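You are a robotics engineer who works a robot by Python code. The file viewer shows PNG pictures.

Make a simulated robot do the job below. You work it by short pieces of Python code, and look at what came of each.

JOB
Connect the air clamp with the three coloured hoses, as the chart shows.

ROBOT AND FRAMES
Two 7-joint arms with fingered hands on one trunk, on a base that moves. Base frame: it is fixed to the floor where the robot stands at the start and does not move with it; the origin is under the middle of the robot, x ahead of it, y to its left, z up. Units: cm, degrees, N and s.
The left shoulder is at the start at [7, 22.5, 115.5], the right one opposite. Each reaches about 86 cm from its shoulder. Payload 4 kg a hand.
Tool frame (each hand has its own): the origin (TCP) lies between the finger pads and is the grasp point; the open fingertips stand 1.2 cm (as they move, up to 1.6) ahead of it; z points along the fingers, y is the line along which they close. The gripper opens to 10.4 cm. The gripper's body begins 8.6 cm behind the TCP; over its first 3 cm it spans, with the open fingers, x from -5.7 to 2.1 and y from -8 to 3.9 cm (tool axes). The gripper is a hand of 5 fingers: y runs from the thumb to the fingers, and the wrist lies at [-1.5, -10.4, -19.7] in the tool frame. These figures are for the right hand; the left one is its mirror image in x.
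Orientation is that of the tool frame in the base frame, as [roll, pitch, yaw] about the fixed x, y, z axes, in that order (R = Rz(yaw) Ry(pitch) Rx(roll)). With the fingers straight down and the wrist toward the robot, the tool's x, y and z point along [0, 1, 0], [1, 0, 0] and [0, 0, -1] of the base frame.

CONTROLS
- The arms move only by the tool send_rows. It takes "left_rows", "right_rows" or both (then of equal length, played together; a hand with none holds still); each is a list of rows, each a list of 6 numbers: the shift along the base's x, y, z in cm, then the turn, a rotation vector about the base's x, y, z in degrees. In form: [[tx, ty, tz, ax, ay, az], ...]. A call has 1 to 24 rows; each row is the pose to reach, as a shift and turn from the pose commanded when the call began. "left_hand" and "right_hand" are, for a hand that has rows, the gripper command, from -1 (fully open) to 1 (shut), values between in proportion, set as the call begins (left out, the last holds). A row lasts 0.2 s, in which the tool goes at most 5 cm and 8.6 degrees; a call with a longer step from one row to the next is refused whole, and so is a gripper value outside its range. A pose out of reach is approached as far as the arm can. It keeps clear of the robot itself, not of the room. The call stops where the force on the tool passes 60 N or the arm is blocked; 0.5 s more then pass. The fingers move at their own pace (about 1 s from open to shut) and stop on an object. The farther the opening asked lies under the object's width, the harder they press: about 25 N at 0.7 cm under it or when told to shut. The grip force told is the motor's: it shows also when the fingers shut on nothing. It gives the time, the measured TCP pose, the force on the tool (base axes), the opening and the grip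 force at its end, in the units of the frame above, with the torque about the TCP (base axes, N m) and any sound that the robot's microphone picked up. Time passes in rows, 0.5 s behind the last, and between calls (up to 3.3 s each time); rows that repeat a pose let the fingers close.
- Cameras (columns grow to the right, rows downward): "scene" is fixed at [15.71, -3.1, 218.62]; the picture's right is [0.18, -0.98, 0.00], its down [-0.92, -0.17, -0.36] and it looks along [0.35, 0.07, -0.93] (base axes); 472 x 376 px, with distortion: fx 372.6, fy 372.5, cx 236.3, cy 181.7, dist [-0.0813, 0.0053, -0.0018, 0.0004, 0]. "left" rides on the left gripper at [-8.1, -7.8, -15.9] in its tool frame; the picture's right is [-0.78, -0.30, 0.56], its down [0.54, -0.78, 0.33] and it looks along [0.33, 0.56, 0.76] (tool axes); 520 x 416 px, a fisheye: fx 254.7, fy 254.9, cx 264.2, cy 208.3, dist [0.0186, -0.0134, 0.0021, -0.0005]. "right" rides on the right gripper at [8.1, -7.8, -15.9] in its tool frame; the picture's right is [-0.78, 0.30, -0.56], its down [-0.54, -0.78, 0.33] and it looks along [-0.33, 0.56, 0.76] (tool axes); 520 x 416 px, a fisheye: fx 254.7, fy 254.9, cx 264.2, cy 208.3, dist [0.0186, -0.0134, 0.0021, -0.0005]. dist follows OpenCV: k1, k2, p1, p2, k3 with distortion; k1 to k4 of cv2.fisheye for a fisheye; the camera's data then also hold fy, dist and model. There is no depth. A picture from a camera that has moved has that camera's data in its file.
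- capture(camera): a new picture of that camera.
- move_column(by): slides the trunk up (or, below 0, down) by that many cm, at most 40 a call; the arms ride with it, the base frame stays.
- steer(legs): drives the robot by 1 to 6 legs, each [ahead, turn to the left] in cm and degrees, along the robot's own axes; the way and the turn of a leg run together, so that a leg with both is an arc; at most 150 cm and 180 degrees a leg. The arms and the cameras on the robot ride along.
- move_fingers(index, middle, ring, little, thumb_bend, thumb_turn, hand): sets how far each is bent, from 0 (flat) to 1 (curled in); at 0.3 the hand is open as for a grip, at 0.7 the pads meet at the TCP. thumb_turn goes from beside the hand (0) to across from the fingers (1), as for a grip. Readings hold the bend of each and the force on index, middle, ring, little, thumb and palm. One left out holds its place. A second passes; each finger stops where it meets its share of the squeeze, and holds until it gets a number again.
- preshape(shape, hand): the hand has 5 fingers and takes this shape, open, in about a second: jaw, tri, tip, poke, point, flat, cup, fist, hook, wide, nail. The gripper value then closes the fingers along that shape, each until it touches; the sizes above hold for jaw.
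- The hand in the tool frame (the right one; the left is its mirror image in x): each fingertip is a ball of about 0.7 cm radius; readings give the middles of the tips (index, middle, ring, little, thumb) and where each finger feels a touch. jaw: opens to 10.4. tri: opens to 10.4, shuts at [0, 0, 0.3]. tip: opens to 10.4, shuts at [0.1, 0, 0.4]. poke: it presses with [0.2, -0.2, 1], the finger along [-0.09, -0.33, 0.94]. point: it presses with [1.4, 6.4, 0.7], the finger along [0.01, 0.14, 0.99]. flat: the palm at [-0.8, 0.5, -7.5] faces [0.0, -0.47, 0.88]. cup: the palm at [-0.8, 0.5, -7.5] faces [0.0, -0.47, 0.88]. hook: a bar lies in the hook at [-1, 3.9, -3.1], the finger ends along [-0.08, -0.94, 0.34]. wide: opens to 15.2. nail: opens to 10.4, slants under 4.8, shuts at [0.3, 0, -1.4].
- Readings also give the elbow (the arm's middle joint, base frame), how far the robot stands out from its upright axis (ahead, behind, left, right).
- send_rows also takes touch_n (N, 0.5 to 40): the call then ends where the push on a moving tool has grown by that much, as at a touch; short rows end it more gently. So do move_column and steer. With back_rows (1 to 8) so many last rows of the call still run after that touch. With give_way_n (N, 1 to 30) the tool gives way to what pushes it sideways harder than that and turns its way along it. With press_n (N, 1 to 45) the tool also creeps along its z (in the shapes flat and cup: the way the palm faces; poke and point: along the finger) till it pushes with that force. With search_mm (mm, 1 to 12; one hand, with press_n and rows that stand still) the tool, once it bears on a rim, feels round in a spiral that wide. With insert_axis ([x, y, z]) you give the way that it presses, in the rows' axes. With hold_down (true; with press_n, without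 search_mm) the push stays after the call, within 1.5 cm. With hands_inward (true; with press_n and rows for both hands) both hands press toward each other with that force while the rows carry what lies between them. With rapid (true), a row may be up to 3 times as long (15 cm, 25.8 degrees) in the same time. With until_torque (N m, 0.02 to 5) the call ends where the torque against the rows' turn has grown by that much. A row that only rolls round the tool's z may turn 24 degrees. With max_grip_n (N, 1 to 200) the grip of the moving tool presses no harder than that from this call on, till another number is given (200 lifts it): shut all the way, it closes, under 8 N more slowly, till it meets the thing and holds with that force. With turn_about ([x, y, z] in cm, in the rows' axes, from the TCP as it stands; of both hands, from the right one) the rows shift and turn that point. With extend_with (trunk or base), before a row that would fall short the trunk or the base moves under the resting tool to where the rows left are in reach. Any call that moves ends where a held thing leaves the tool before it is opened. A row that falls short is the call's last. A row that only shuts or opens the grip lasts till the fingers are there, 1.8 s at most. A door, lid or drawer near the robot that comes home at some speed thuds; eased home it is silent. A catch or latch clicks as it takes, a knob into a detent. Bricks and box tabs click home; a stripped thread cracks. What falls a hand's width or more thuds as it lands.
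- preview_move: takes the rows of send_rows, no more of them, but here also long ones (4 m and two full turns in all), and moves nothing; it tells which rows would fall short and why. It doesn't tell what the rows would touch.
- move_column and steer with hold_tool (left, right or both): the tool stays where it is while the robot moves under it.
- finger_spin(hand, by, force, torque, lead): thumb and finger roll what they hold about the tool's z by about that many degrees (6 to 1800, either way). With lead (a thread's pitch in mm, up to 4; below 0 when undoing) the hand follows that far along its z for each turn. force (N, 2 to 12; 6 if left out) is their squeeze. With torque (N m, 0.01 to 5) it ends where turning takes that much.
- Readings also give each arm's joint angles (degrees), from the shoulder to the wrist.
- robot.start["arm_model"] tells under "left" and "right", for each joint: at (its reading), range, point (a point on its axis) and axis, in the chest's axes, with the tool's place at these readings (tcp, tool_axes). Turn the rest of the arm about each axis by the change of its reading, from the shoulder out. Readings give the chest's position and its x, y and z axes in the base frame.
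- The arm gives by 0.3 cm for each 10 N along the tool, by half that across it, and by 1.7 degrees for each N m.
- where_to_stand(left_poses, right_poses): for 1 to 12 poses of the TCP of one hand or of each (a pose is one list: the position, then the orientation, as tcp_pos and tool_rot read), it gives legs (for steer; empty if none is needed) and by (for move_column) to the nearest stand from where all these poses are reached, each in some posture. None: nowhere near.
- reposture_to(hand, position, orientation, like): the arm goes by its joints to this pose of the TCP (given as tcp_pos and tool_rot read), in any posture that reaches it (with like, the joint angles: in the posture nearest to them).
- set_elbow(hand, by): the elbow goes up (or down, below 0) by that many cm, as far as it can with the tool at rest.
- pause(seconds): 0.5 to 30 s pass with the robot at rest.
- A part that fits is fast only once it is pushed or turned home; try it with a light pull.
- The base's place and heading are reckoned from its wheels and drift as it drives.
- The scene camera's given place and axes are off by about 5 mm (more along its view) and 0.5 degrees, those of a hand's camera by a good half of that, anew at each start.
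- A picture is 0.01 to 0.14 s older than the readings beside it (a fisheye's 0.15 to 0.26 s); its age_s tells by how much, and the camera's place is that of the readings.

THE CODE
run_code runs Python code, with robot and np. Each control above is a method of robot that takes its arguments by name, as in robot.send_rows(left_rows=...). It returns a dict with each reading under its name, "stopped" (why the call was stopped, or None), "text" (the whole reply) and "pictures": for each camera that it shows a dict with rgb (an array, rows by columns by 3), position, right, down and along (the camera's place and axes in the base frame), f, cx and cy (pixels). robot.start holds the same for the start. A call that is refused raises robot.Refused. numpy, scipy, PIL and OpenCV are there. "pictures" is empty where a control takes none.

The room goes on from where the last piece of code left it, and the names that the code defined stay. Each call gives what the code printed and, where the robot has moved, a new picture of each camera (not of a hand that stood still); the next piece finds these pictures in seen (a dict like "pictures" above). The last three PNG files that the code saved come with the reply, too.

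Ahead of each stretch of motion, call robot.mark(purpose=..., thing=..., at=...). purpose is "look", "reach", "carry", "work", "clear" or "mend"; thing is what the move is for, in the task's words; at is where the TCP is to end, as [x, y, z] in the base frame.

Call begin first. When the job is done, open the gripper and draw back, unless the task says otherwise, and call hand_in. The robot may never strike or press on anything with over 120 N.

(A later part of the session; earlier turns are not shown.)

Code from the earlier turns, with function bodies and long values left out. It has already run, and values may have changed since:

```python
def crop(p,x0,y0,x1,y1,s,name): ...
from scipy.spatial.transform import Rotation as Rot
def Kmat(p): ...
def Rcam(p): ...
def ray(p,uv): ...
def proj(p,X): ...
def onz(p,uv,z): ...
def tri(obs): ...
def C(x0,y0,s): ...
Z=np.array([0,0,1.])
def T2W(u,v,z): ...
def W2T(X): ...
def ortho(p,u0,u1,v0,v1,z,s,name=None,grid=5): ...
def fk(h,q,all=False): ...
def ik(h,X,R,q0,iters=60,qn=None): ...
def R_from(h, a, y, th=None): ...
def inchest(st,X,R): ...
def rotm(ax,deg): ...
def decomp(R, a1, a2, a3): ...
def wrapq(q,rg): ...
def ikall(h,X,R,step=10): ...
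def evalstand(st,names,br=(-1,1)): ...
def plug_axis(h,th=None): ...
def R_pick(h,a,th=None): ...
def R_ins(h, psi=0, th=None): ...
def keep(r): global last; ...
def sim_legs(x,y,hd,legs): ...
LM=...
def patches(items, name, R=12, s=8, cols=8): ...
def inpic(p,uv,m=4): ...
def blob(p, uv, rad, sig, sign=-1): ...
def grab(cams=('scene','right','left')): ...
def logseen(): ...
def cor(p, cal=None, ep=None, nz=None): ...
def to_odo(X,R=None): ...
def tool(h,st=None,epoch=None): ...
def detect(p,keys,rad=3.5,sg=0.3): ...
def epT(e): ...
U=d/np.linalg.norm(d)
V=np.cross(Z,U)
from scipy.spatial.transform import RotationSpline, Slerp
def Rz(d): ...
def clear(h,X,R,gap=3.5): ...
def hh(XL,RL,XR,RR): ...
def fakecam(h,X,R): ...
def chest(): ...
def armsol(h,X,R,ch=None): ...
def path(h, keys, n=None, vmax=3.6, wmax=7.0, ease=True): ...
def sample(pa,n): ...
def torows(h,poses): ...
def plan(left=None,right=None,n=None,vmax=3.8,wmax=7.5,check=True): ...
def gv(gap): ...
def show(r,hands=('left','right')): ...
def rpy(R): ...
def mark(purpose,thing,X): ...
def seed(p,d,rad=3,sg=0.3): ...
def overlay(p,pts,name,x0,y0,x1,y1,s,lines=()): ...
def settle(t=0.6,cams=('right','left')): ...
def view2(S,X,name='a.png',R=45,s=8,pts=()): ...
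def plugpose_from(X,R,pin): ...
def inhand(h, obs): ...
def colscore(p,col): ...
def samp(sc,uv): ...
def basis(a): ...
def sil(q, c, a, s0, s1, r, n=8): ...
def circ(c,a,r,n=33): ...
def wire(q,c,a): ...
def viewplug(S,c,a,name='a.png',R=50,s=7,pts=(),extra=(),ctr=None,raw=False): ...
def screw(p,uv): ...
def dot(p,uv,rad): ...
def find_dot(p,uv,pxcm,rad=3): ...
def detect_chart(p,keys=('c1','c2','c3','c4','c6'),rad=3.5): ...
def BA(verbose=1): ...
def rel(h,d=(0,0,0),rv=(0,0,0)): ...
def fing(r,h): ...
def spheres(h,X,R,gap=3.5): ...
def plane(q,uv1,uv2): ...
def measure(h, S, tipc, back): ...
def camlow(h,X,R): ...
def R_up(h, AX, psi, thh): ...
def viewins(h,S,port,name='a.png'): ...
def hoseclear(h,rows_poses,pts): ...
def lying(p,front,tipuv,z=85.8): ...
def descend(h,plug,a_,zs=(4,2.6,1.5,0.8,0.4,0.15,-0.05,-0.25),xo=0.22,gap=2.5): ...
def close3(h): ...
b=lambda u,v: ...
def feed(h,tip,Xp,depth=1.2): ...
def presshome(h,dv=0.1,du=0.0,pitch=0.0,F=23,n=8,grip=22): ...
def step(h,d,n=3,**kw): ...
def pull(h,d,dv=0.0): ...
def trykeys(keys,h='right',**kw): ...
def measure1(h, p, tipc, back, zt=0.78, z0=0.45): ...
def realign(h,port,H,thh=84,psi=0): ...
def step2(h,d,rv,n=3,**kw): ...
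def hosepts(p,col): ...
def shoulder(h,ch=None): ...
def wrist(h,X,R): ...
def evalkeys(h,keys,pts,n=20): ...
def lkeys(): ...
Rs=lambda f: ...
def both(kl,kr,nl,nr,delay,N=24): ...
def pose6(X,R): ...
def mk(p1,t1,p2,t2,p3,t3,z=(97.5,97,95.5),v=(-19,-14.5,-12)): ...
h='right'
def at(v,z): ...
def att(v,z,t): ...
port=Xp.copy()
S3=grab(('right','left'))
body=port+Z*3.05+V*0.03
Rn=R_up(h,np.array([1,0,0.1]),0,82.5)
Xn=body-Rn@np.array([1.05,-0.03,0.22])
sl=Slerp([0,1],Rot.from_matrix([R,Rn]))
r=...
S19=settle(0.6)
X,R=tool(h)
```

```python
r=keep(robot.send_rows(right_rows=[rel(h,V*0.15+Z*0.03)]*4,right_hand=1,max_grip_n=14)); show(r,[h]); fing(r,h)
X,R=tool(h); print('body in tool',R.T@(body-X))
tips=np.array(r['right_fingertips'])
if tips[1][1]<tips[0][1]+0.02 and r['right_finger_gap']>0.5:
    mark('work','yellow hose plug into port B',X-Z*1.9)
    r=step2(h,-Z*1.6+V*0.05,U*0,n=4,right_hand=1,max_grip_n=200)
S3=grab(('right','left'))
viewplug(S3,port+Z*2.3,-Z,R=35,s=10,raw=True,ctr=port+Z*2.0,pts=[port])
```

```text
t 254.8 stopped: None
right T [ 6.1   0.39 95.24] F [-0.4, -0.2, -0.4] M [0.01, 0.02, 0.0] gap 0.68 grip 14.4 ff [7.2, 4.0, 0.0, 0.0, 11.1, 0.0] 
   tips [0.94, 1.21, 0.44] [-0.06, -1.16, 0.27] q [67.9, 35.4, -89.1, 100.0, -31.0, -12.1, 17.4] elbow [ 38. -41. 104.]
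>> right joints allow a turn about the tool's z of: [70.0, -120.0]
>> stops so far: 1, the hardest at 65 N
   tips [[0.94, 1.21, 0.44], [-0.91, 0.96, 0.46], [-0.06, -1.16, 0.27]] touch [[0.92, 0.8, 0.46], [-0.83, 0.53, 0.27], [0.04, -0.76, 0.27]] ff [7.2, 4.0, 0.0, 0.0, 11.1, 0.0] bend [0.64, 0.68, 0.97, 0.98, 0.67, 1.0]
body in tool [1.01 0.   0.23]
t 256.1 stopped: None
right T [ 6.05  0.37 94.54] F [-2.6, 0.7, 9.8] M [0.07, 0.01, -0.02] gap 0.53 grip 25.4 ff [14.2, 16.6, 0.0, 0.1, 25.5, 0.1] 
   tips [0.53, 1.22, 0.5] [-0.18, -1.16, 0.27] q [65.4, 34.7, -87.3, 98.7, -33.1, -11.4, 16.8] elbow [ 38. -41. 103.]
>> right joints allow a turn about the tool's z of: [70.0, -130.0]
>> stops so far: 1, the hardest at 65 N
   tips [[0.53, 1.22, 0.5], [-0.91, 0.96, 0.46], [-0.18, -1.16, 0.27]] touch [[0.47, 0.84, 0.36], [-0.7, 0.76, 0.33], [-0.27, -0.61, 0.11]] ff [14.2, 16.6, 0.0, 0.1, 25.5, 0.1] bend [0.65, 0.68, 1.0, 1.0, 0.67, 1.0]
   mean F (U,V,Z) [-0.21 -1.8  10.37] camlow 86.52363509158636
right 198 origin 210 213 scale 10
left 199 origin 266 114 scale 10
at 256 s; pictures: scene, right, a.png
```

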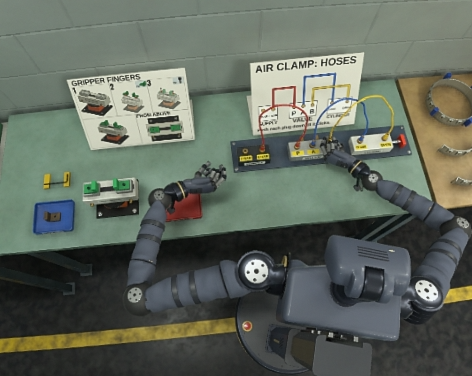

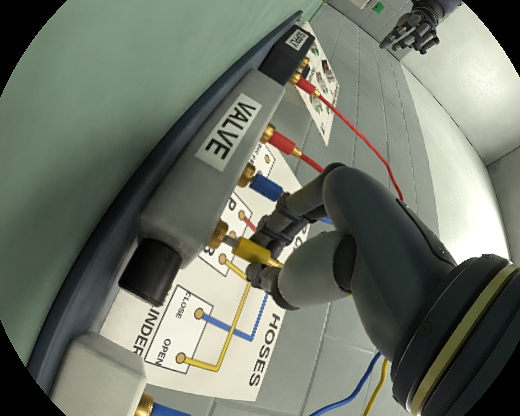

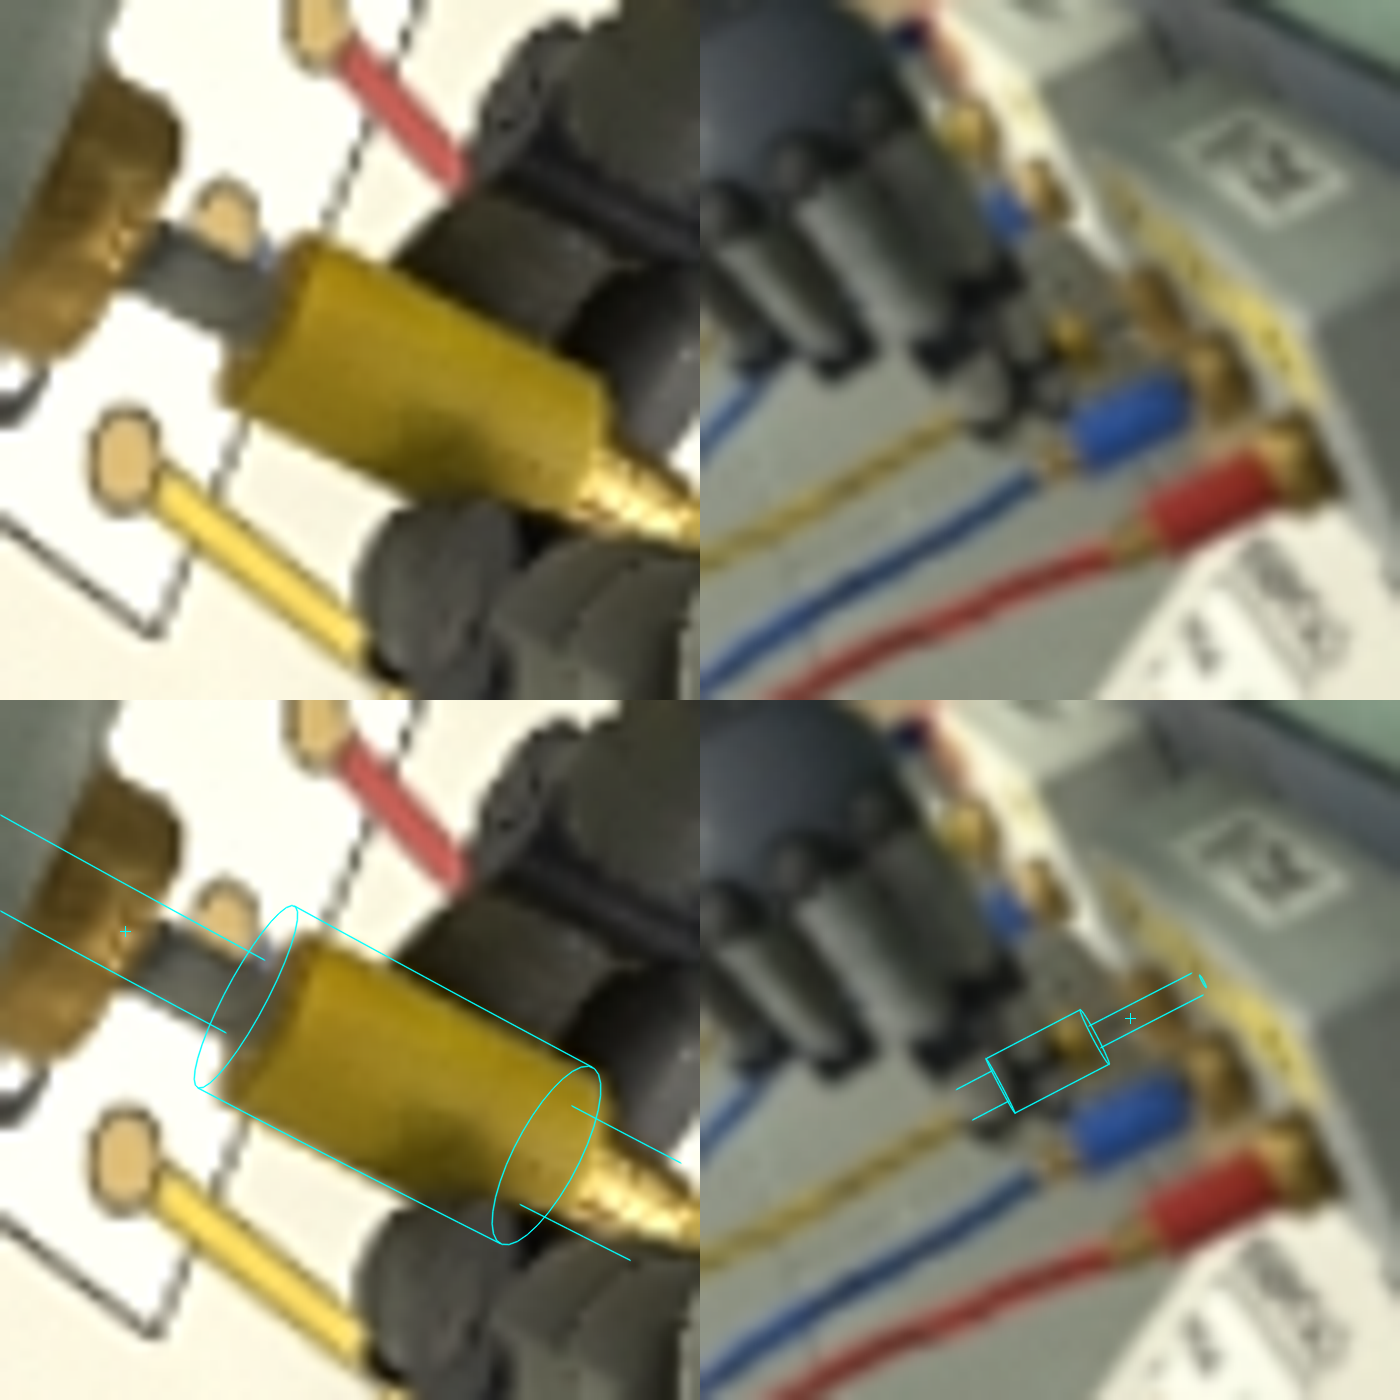

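```python
def heard(r): return [l for l in r['text'].split('\n') if l.startswith('heard')]
r=step2(h,-Z*1.15+V*0.03,-U*0.6,n=4)
tips=np.array(r['right_fingertips'])
if not heard(r) and r['right_finger_gap']>0.35 and tips[0][1]>0.95:
    r=step2(h,-Z*0.75+V*0.03,-U*0.6,n=3)
S3=grab(('right','left'))
viewplug(S3,port+Z*1.3,-Z,R=35,s=10,raw=True,ctr=port+Z*2.0,pts=[port])
```

```text
t 257.4 stopped: None
right T [ 6.11  0.48 93.55] F [-2.0, 0.7, 12.1] M [0.12, 0.02, 0.0] gap 0.58 grip 24.9 ff [15.0, 18.5, 0.0, 0.1, 25.4, 0.1] 
   tips [0.53, 1.22, 0.5] [-0.18, -1.16, 0.27] q [62.8, 34.4, -85.3, 97.7, -34.7, -10.2, 16.7] elbow [ 38. -41. 102.]
>> right joints allow a turn about the tool's z of: [70.0, -140.0]
>> stops so far: 1, the hardest at 65 N
   tips [[0.53, 1.22, 0.5], [-0.91, 0.96, 0.46], [-0.18, -1.16, 0.27]] touch [[0.55, 0.71, 0.39], [-0.73, 0.72, 0.36], [-0.15, -0.6, 0.25]] ff [15.0, 18.5, 0.0, 0.1, 25.4, 0.1] bend [0.65, 0.68, 1.0, 1.0, 0.67, 1.0]
   mean F (U,V,Z) [-1.2  -1.87 12.98] camlow 85.51623093897685
t 258.5 stopped: None
right T [ 5.98  0.51 93.15] F [-2.2, -2.4, 20.4] M [0.15, 0.03, -0.03] gap 0.58 grip 24.9 ff [14.1, 21.9, 0.0, 0.0, 26.3, 0.0] 
   tips [0.53, 1.23, 0.42] [-0.3, -1.11, 0.29] q [63.2, 34.1, -86.1, 97.3, -34.1, -10.5, 16.7] elbow [ 38. -41. 102.]
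>> right joints allow a turn about the tool's z of: [70.0, -140.0]
>> heard: snap
>> stops so far: 1, the hardest at 65 N
   tips [[0.53, 1.23, 0.42], [-0.91, 0.96, 0.46], [-0.3, -1.11, 0.29]] touch [[0.56, 0.8, 0.41], [-0.66, 0.71, 0.29], [-0.21, -0.57, 0.19]] ff [14.1, 21.9, 0.0, 0.0, 26.3, 0.0] bend [0.65, 0.68, 1.0, 1.0, 0.67, 1.0]
   mean F (U,V,Z) [ 0.9  -3.09 20.52] camlow 85.30570709857851
right 200 origin 225 222 scale 10
left 201 origin 267 114 scale 10
at 259 s; pictures: scene, right, a.png
```

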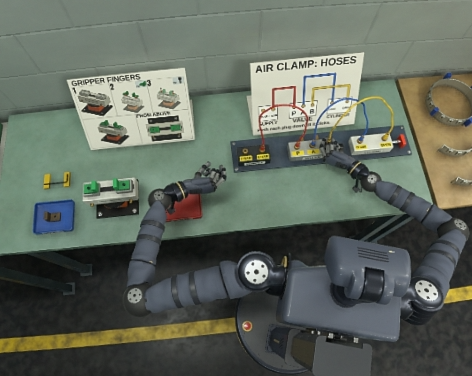

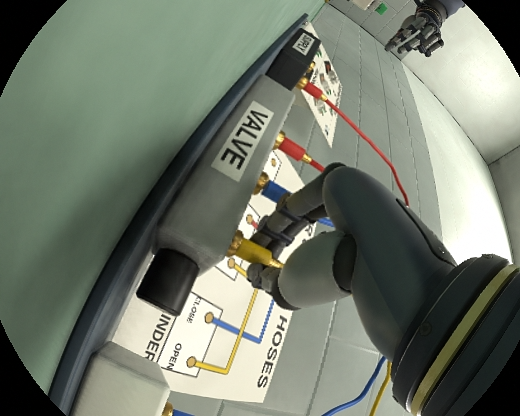

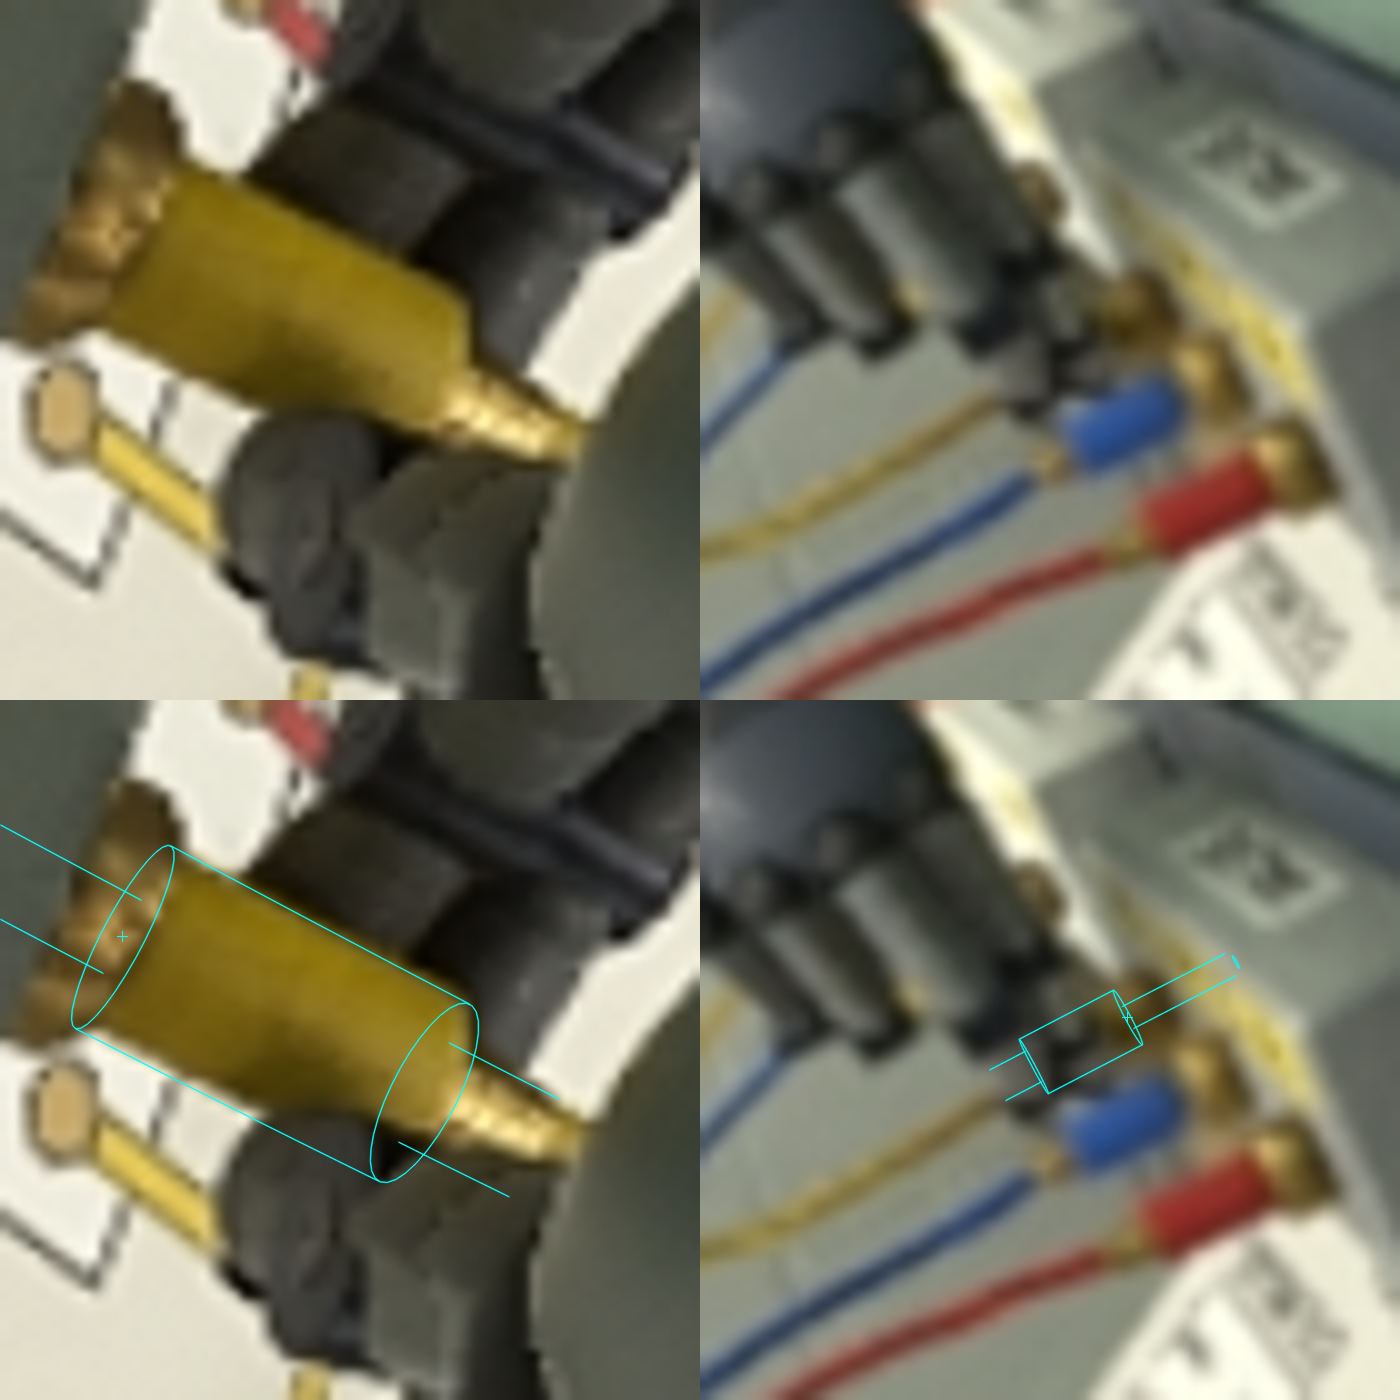

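```python
X,R=tool(h); mark('work','yellow hose plug in port B: light pull',X+Z*0.5)
r=pull(h,1.9,-0.1)
S3=grab(('right','left'))
viewplug(S3,port+Z*1.3,-Z,R=35,s=10,raw=True,ctr=port+Z*2.0,pts=[port])
```

```text
t 260.0 stopped: None
right T [ 6.23  0.6  93.44] F [-2.1, 0.0, -1.8] M [-0.06, 0.01, -0.02] gap 0.5 grip 25.3 ff [14.8, 10.6, 0.1, 0.1, 24.4, 0.0] 
   tips [0.49, 1.23, 0.51] [-0.02, -1.12, 0.31] q [66.8, 34.7, -89.5, 98.7, -30.7, -11.8, 16.7] elbow [ 38. -41. 104.]
>> right joints allow a turn about the tool's z of: [70.0, -130.0]
>> stops so far: 1, the hardest at 65 N
   tips [[0.49, 1.23, 0.51], [-0.75, 1.01, 0.43], [-0.02, -1.12, 0.31]] touch [[0.52, 0.82, 0.44], [-0.67, 0.64, 0.22], [0.04, -0.59, 0.22]] ff [14.8, 10.6, 0.1, 0.1, 24.4, 0.0] bend [0.65, 0.68, 1.0, 1.0, 0.68, 1.0]
   mean F (U,V,Z) [ 0.11 -1.78 -0.23]
right 202 origin 221 219 scale 10
left 203 origin 265 112 scale 10
at 260 s; pictures: scene, left, a.png
```

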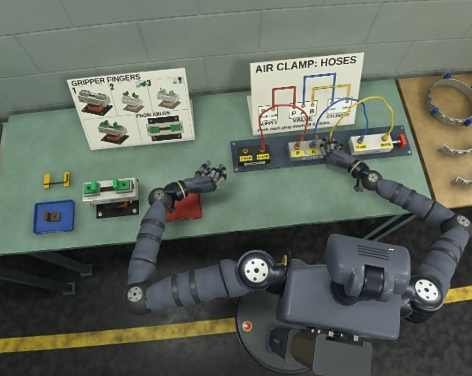

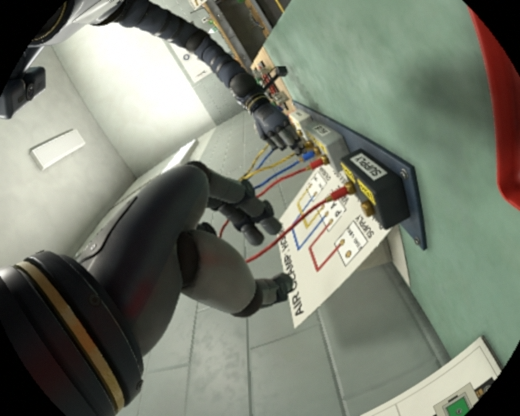

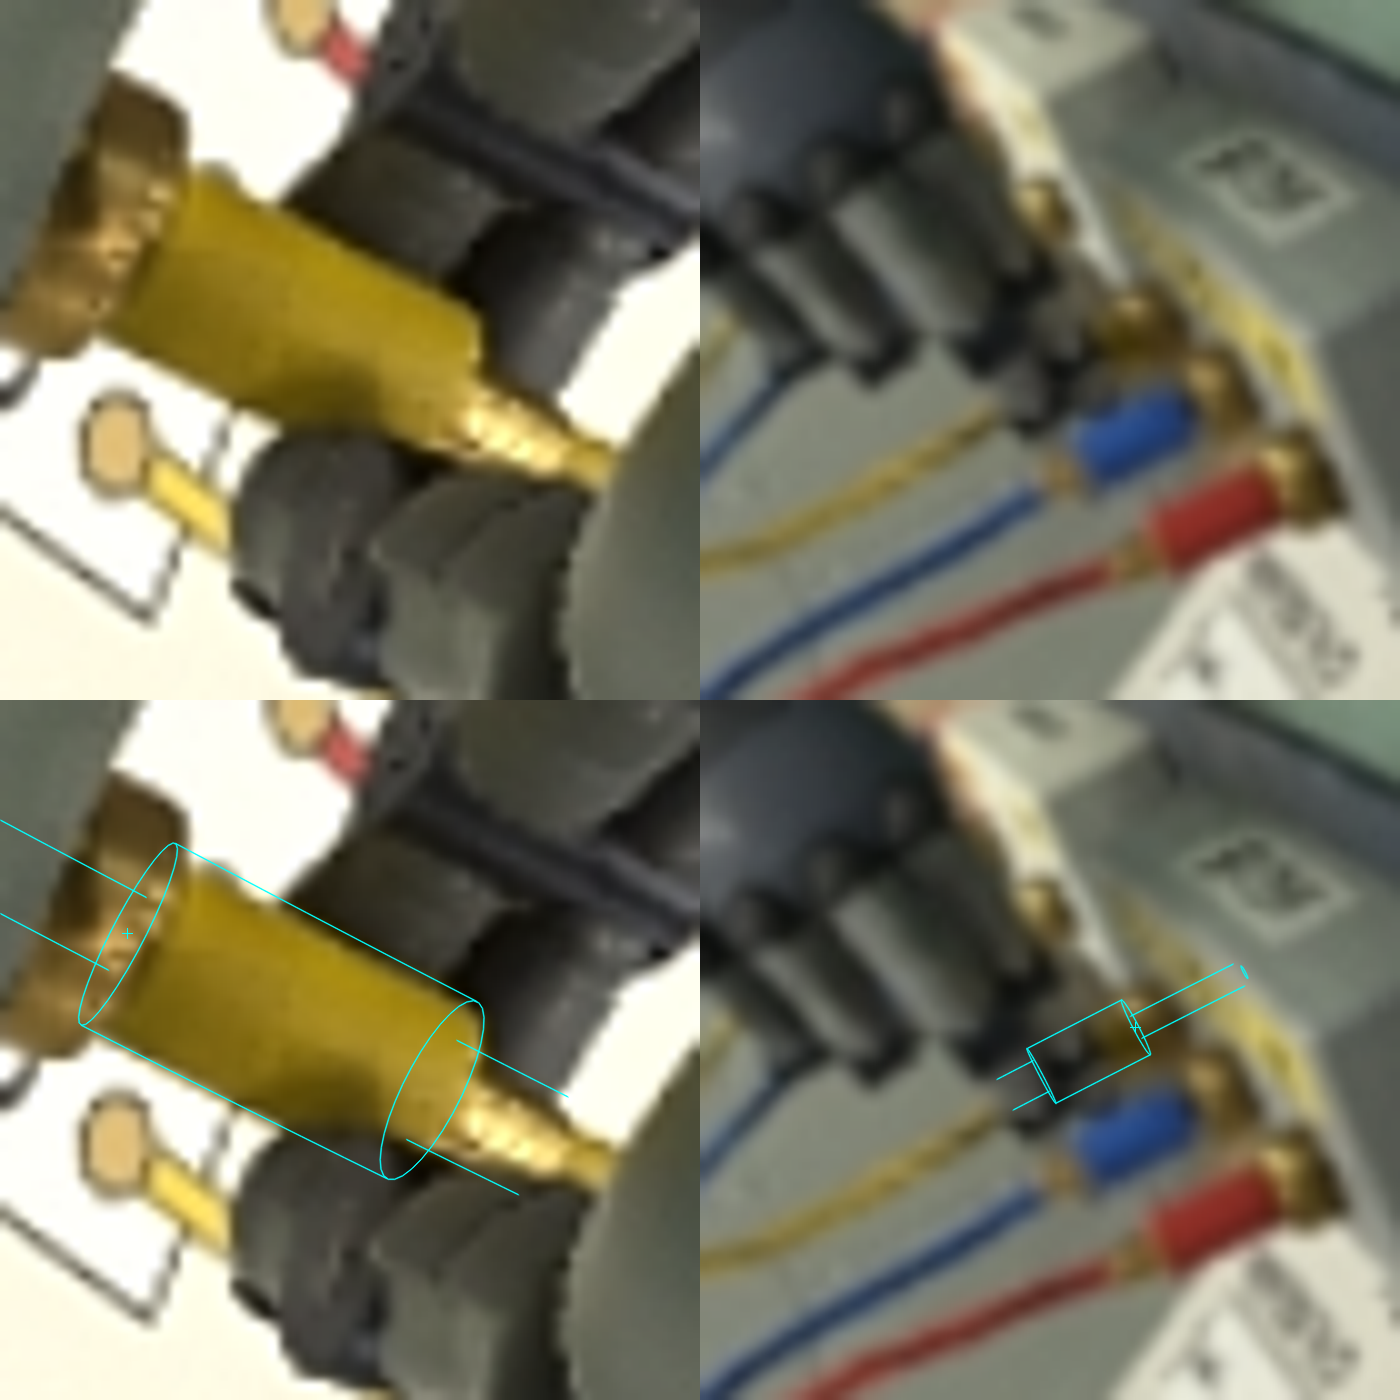

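```python
r=step(h,Z*0.38-V*0.05,n=2)
S3=grab(('right',))
viewplug(S3,port+Z*1.3,-Z,R=35,s=10,raw=True,ctr=port+Z*2.0,pts=[port])
```

```text
t 260.9 stopped: None
right T [ 6.32  0.52 93.75] F [-0.3, -1.3, -6.1] M [-0.1, 0.02, -0.01] gap 0.5 grip 25.0 ff [15.0, 8.9, 0.0, 0.1, 24.4, 0.0] 
   tips [0.49, 1.23, 0.51] [0.1, -1.07, 0.29] q [67.7, 34.9, -90.1, 99.1, -29.9, -12.2, 16.6] elbow [ 38. -41. 104.]
>> right joints allow a turn about the tool's z of: [70.0, -130.0]
>> stops so far: 1, the hardest at 65 N
   tips [[0.49, 1.23, 0.51], [-0.85, 0.86, 0.45], [0.1, -1.07, 0.29]] touch [[0.45, 0.83, 0.41], [-0.75, 0.47, 0.23], [0.13, -0.57, 0.17]] ff [15.0, 8.9, 0.0, 0.1, 24.4, 0.0] bend [0.65, 0.68, 1.0, 1.0, 0.67, 1.0]
   mean F (U,V,Z) [ 0.65 -1.16 -6.47]
right 204 origin 219 216 scale 10
at 261 s; pictures: scene, right, a.png
```

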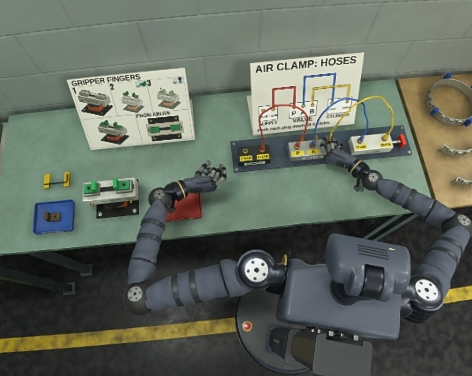

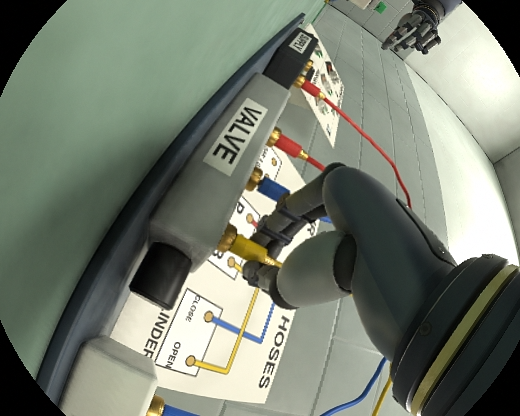

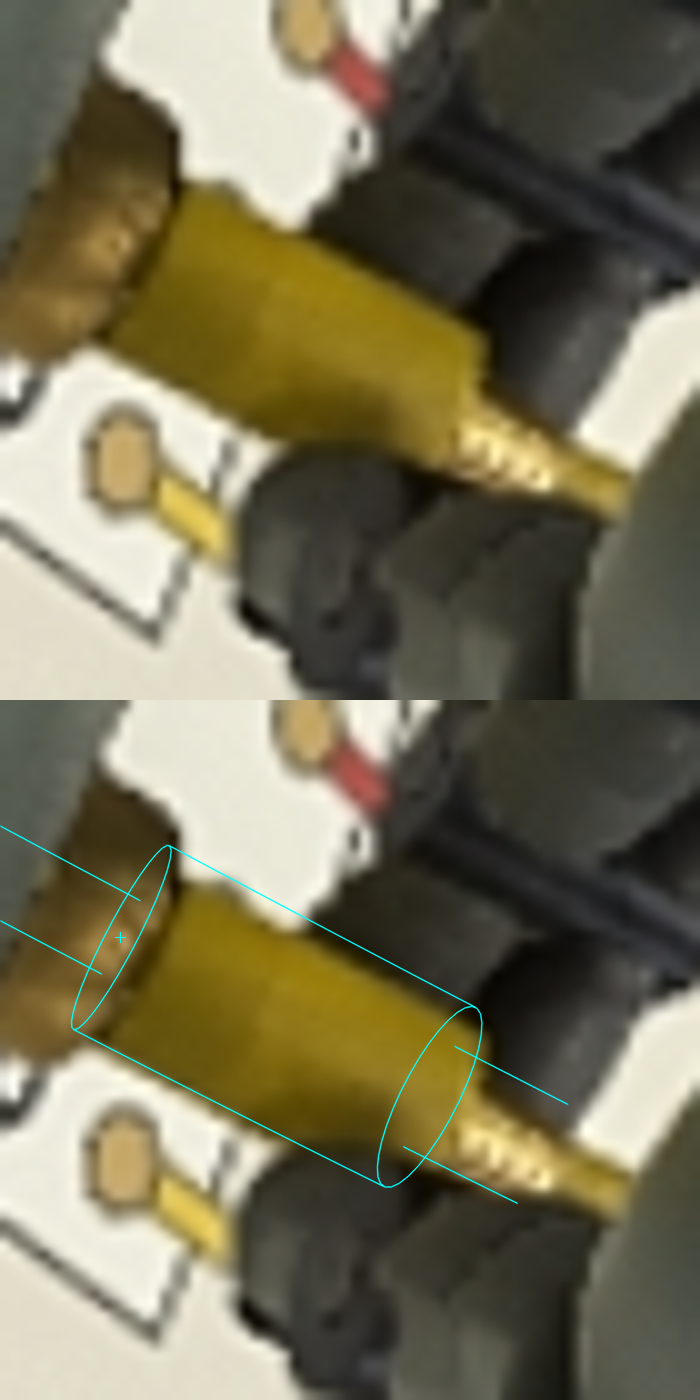

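```python
X,R=tool(h); mark('work','yellow hose plug in port B: press home',X-Z*0.6)
r=step(h,-Z*2.25+V*0.1,n=5)
S3=grab(('right',))
viewplug(S3,port+Z*1.3,-Z,R=35,s=10,raw=True,ctr=port+Z*2.0,pts=[port])
```

```text
t 262.5 stopped: None
right T [ 6.09  0.58 93.25] F [-0.8, -0.7, 17.3] M [0.1, -0.02, -0.05] gap 0.52 grip 24.8 ff [14.6, 16.4, 0.1, 0.0, 26.1, 0.0] 
   tips [0.31, 1.18, 0.4] [-0.1, -1.08, 0.39] q [63.4, 34.2, -86.0, 97.4, -33.4, -10.3, 16.0] elbow [ 38. -41. 102.]
>> right joints allow a turn about the tool's z of: [70.0, -140.0]
>> stops so far: 1, the hardest at 65 N
   tips [[0.31, 1.18, 0.4], [-0.91, 0.9, 0.43], [-0.1, -1.08, 0.39]] touch [[0.41, 0.85, 0.38], [-0.71, 0.61, 0.31], [-0.03, -0.6, 0.2]] ff [14.6, 16.4, 0.1, 0.0, 26.1, 0.0] bend [0.65, 0.68, 1.0, 1.0, 0.67, 1.0]
   mean F (U,V,Z) [ 0.32 -2.89 16.33]
right 205 origin 224 219 scale 10
at 263 s; pictures: scene, right, left, a.png
```

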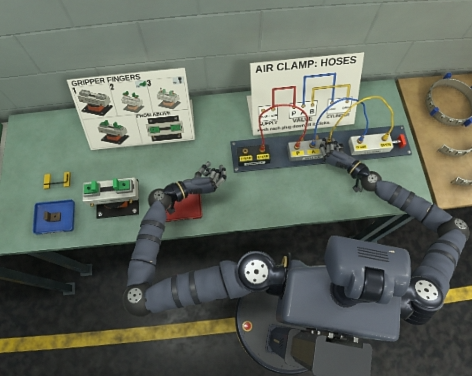

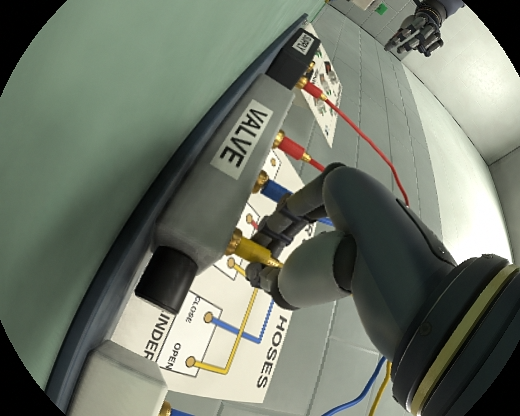

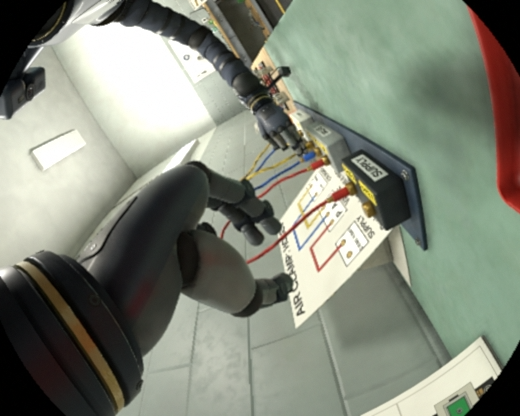

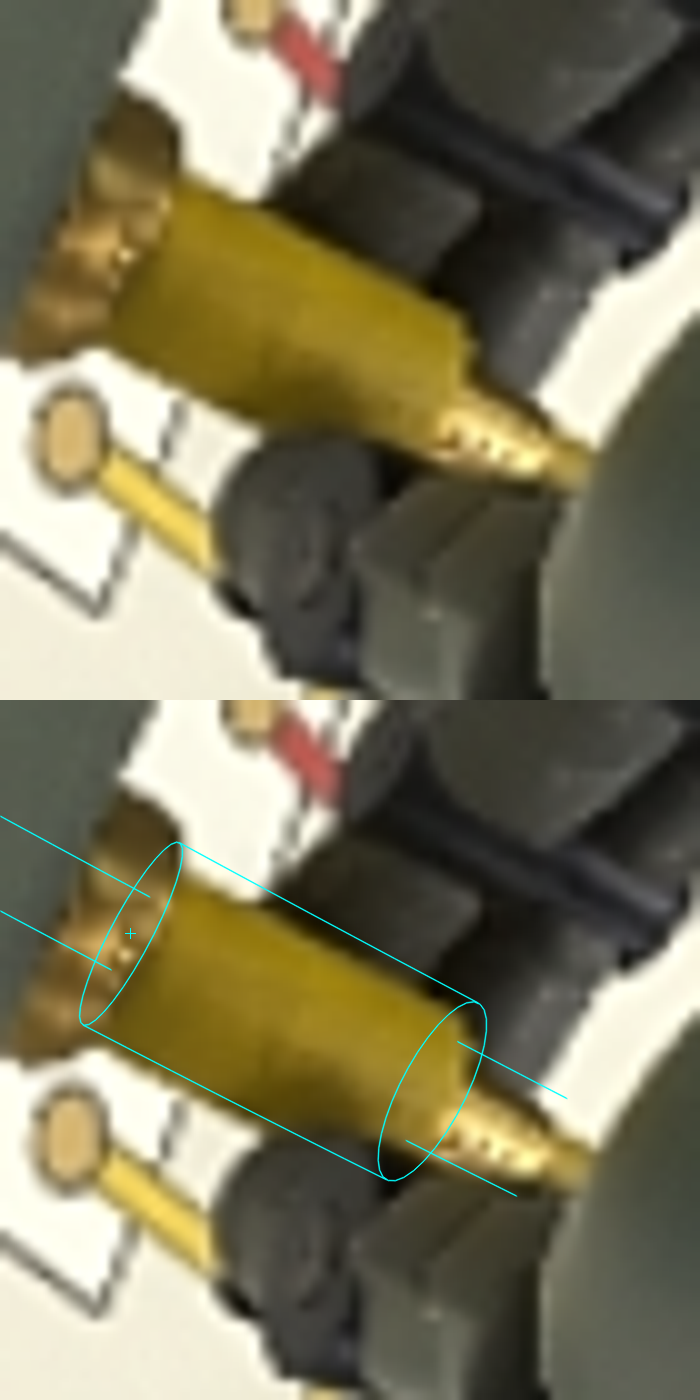

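```python
X,R=tool(h); mark('clear','yellow hose plug in port B',X-V*3)
r=keep(robot.send_rows(right_rows=[rel(h,Z*0.7),rel(h,Z*1.3-V*0.1)])); show(r,[h])
r=keep(robot.send_rows(right_rows=[[0]*6],right_hand=gv(2.6))); show(r,[h])
portB=port.copy(); port=LM['A']+(portB-LM['B']); body=port+Z*1.6
Rn=R_up(h,np.array([1,0,0.1]),0,82); Xn=body-Rn@np.array([1.05,-0.03,0.22])
X,R=tool(h)
keys=[(X-V*2.6+Z*0.3,R),((X+Xn)/2-V*3.6+Z*0.4,Rn),(Xn-V*2.5+Z*0.1,Rn),(Xn,Rn)]
rows,ok=trykeys(keys,vmax=1.6,n=10)
ps_=sample(path(h,keys,vmax=1.6,wmax=7.5),10)
def plugclear(ps_,ks,gap=2.5):
    out=[]
    for X_,R_ in ps_:
        c_,r_=spheres(h,X_,R_,gap); m=9
        for k in ks:
            d=np.linspace(LM[k],LM[k]+Z*3.5,8); m=min(m,(np.linalg.norm(c_[:,None]-d[None],axis=2)-r_[:,None]).min()-0.75)
        out.append(round(float(m),2))
    return out
pc=plugclear(ps_,('P','A','B')); print(pc)
if ok and min(pc)>0.25:
    mark('mend','blue hose plug in port A: press home again',Xn)
    r=keep(robot.send_rows(**rows)); show(r,[h]); fing(r,h)
    S20=settle(0.6)
    viewplug({'right':S20['right']},body,-Z,R=35,s=10,raw=True,ctr=port+Z*1.8,pts=[port])
    X,R=tool(h); print('body in tool',R.T@(body-X))
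```

```text
t 263.2 stopped: None
right T [ 6.06  0.54 93.46] F [-0.1, 0.3, 2.0] M [-0.01, 0.06, -0.04] gap 0.55 grip 24.6 ff [15.2, 12.4, 0.0, 0.0, 25.2, 0.1] 
   tips [0.47, 1.23, 0.46] [0.0, -1.1, 0.25] q [65.3, 34.7, -87.9, 98.4, -31.5, -11.2, 16.1] elbow [ 38. -41. 103.]
>> right joints allow a turn about the tool's z of: [70.0, -130.0]
>> stops so far: 1, the hardest at 65 N
t 264.5 stopped: None
right T [ 6.18  0.53 93.14] F [0.5, -0.5, -0.5] M [0.0, 0.01, 0.0] gap 2.69 grip 0.1 ff [0.0, 0.1, 0.1, 0.0, 0.1, 0.0] 
   tips [0.93, 1.96, 0.4] [0.0, -2.1, 0.36] q [65.0, 34.7, -87.9, 98.3, -31.6, -11.0, 16.1] elbow [ 38. -41. 103.]
>> right joints allow a turn about the tool's z of: [70.0, -130.0]
>> stops so far: 1, the hardest at 65 N
right clear {'table': (0.6, 14), 'plate': (5.4, 0), 'valve': (1.1, 0), 'cyl': (4.7, 9)}
n 10 hand-hand 30.4
every row is in reach
[0.22, 0.61, 1.67, 1.78, 1.83, 1.23, 1.28, 0.6, 0.28, 0.39]
at 264 s; pictures: scene, right
```

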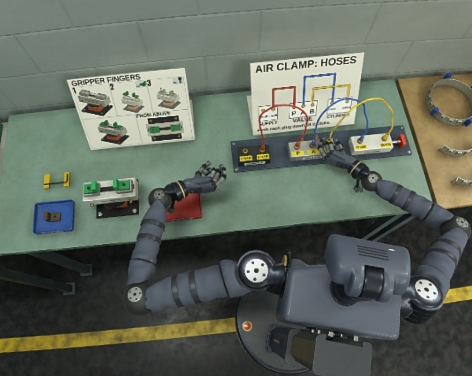

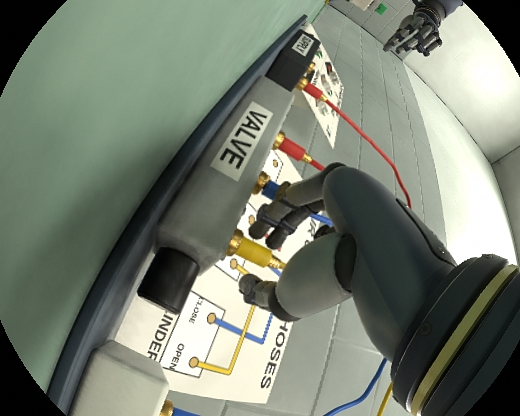

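```python
mark('mend','blue hose plug in port A: press home again',Xn)
r=keep(robot.send_rows(**rows)); show(r,[h]); fing(r,h)
S20=settle(0.6)
viewplug({'right':S20['right']},body,-Z,R=35,s=10,raw=True,ctr=port+Z*1.8,pts=[port])
X,R=tool(h); print('body in tool',R.T@(body-X))
```

```text
t 266.9 stopped: None
right T [ 0.21  0.19 93.9 ] F [0.5, 0.2, -0.6] M [0.01, 0.0, -0.02] gap 2.66 grip 0.0 ff [0.1, 0.1, 0.1, 0.0, 0.0, 0.0] 
   tips [0.93, 1.96, 0.4] [0.0, -2.1, 0.36] q [69.0, 27.5, -93.4, 99.0, -28.2, -19.6, 15.1] elbow [ 35. -37. 104.]
>> right joints allow a turn about the tool's z of: [50.0, -80.0]
>> stops so far: 1, the hardest at 65 N
   tips [[0.93, 1.96, 0.4], [-0.91, 2.1, 0.45], [0.0, -2.1, 0.36]] touch [] ff [0.1, 0.1, 0.1, 0.0, 0.0, 0.0] bend [0.6, 0.6, 0.95, 0.96, 0.6, 1.0]
right 206 origin 214 217 scale 10
body in tool [1.07 0.11 0.35]
at 267 s; pictures: scene, right, a.png
```

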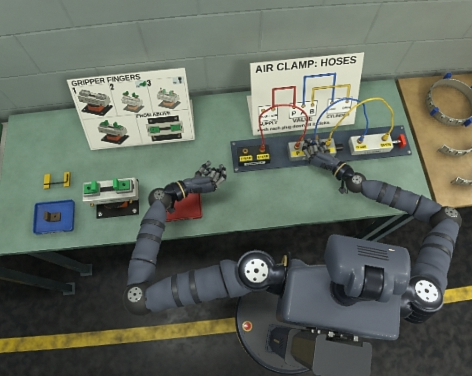

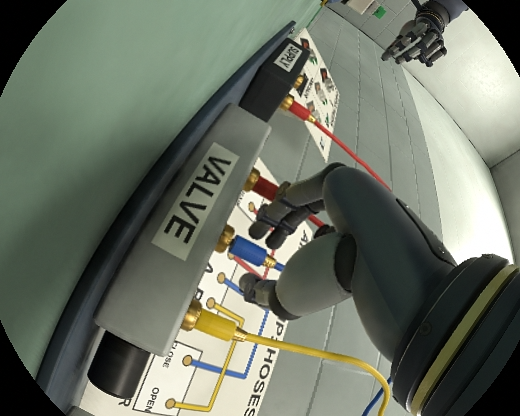

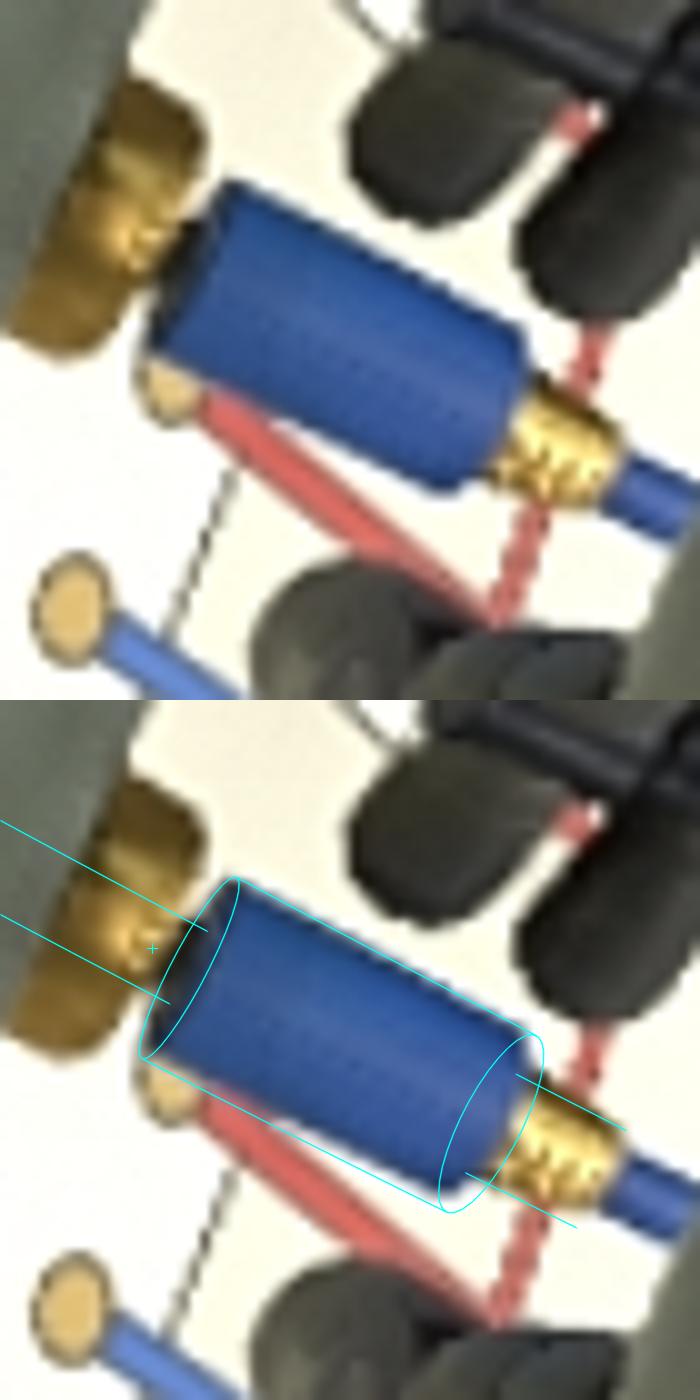

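```python
r=keep(robot.send_rows(right_rows=[rel(h,V*0.13-U*0.1-Z*0.03)]*4,right_hand=1,max_grip_n=14)); show(r,[h]); fing(r,h)
X,R=tool(h); print('body in tool',R.T@(body-X))
tips=np.array(r['right_fingertips'])
if tips[1][1]<tips[0][1]+0.02 and r['right_finger_gap']>0.5:
    mark('work','blue hose plug in port A: press home',X-Z*0.6)
    r=step2(h,-Z*2.15+V*0.05,U*0,n=6,right_hand=1,max_grip_n=200)
S3=grab(('right',))
viewplug(S3,port+Z*1.3,-Z,R=35,s=10,raw=True,ctr=port+Z*1.8,pts=[port])
```

```text
t 268.7 stopped: None
right T [-0.06  0.37 94.  ] F [0.0, 0.5, 0.9] M [0.02, 0.03, 0.0] gap 0.77 grip 12.2 ff [4.2, 2.1, 0.0, 0.0, 6.1, 0.0] 
   tips [0.92, 1.21, 0.55] [-0.03, -1.34, 0.41] q [69.1, 27.1, -93.4, 98.7, -28.0, -19.6, 15.1] elbow [ 35. -37. 104.]
>> right joints allow a turn about the tool's z of: [50.0, -80.0]
>> stops so far: 1, the hardest at 65 N
   tips [[0.92, 1.21, 0.55], [-0.75, 0.82, 0.42], [-0.03, -1.34, 0.41]] touch [[0.86, 0.71, 0.44], [-0.72, 0.39, 0.28], [-0.03, -0.81, 0.3]] ff [4.2, 2.1, 0.0, 0.0, 6.1, 0.0] bend [0.65, 0.68, 0.95, 0.97, 0.66, 1.0]
body in tool [ 1.22 -0.15  0.23]
t 270.5 stopped: None
right T [ 0.    0.29 92.88] F [2.1, -0.1, 18.5] M [0.12, 0.04, -0.07] gap 0.59 grip 24.8 ff [14.7, 11.2, 0.0, 0.0, 26.6, 0.1] 
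   tips [1.06, 1.04, 0.44] [-0.5, -1.18, 0.12] q [65.2, 26.6, -90.6, 97.0, -31.9, -18.3, 15.1] elbow [ 34. -38. 102.]
>> right joints allow a turn about the tool's z of: [50.0, -90.0]
>> stops so far: 1, the hardest at 65 N
   tips [[1.06, 1.04, 0.44], [-1.53, 0.8, 0.35], [-0.5, -1.18, 0.12]] touch [[1.01, 0.69, 0.37], [-1.43, 0.54, 0.1], [-0.52, -0.73, 0.23]] ff [14.7, 11.2, 0.0, 0.0, 26.6, 0.1] bend [0.66, 0.69, 1.0, 1.0, 0.67, 1.0]
   mean F (U,V,Z) [-0.18  2.02 17.55] camlow 84.85612245355196
right 208 origin 225 222 scale 10
at 271 s; pictures: scene, right, a.png
```

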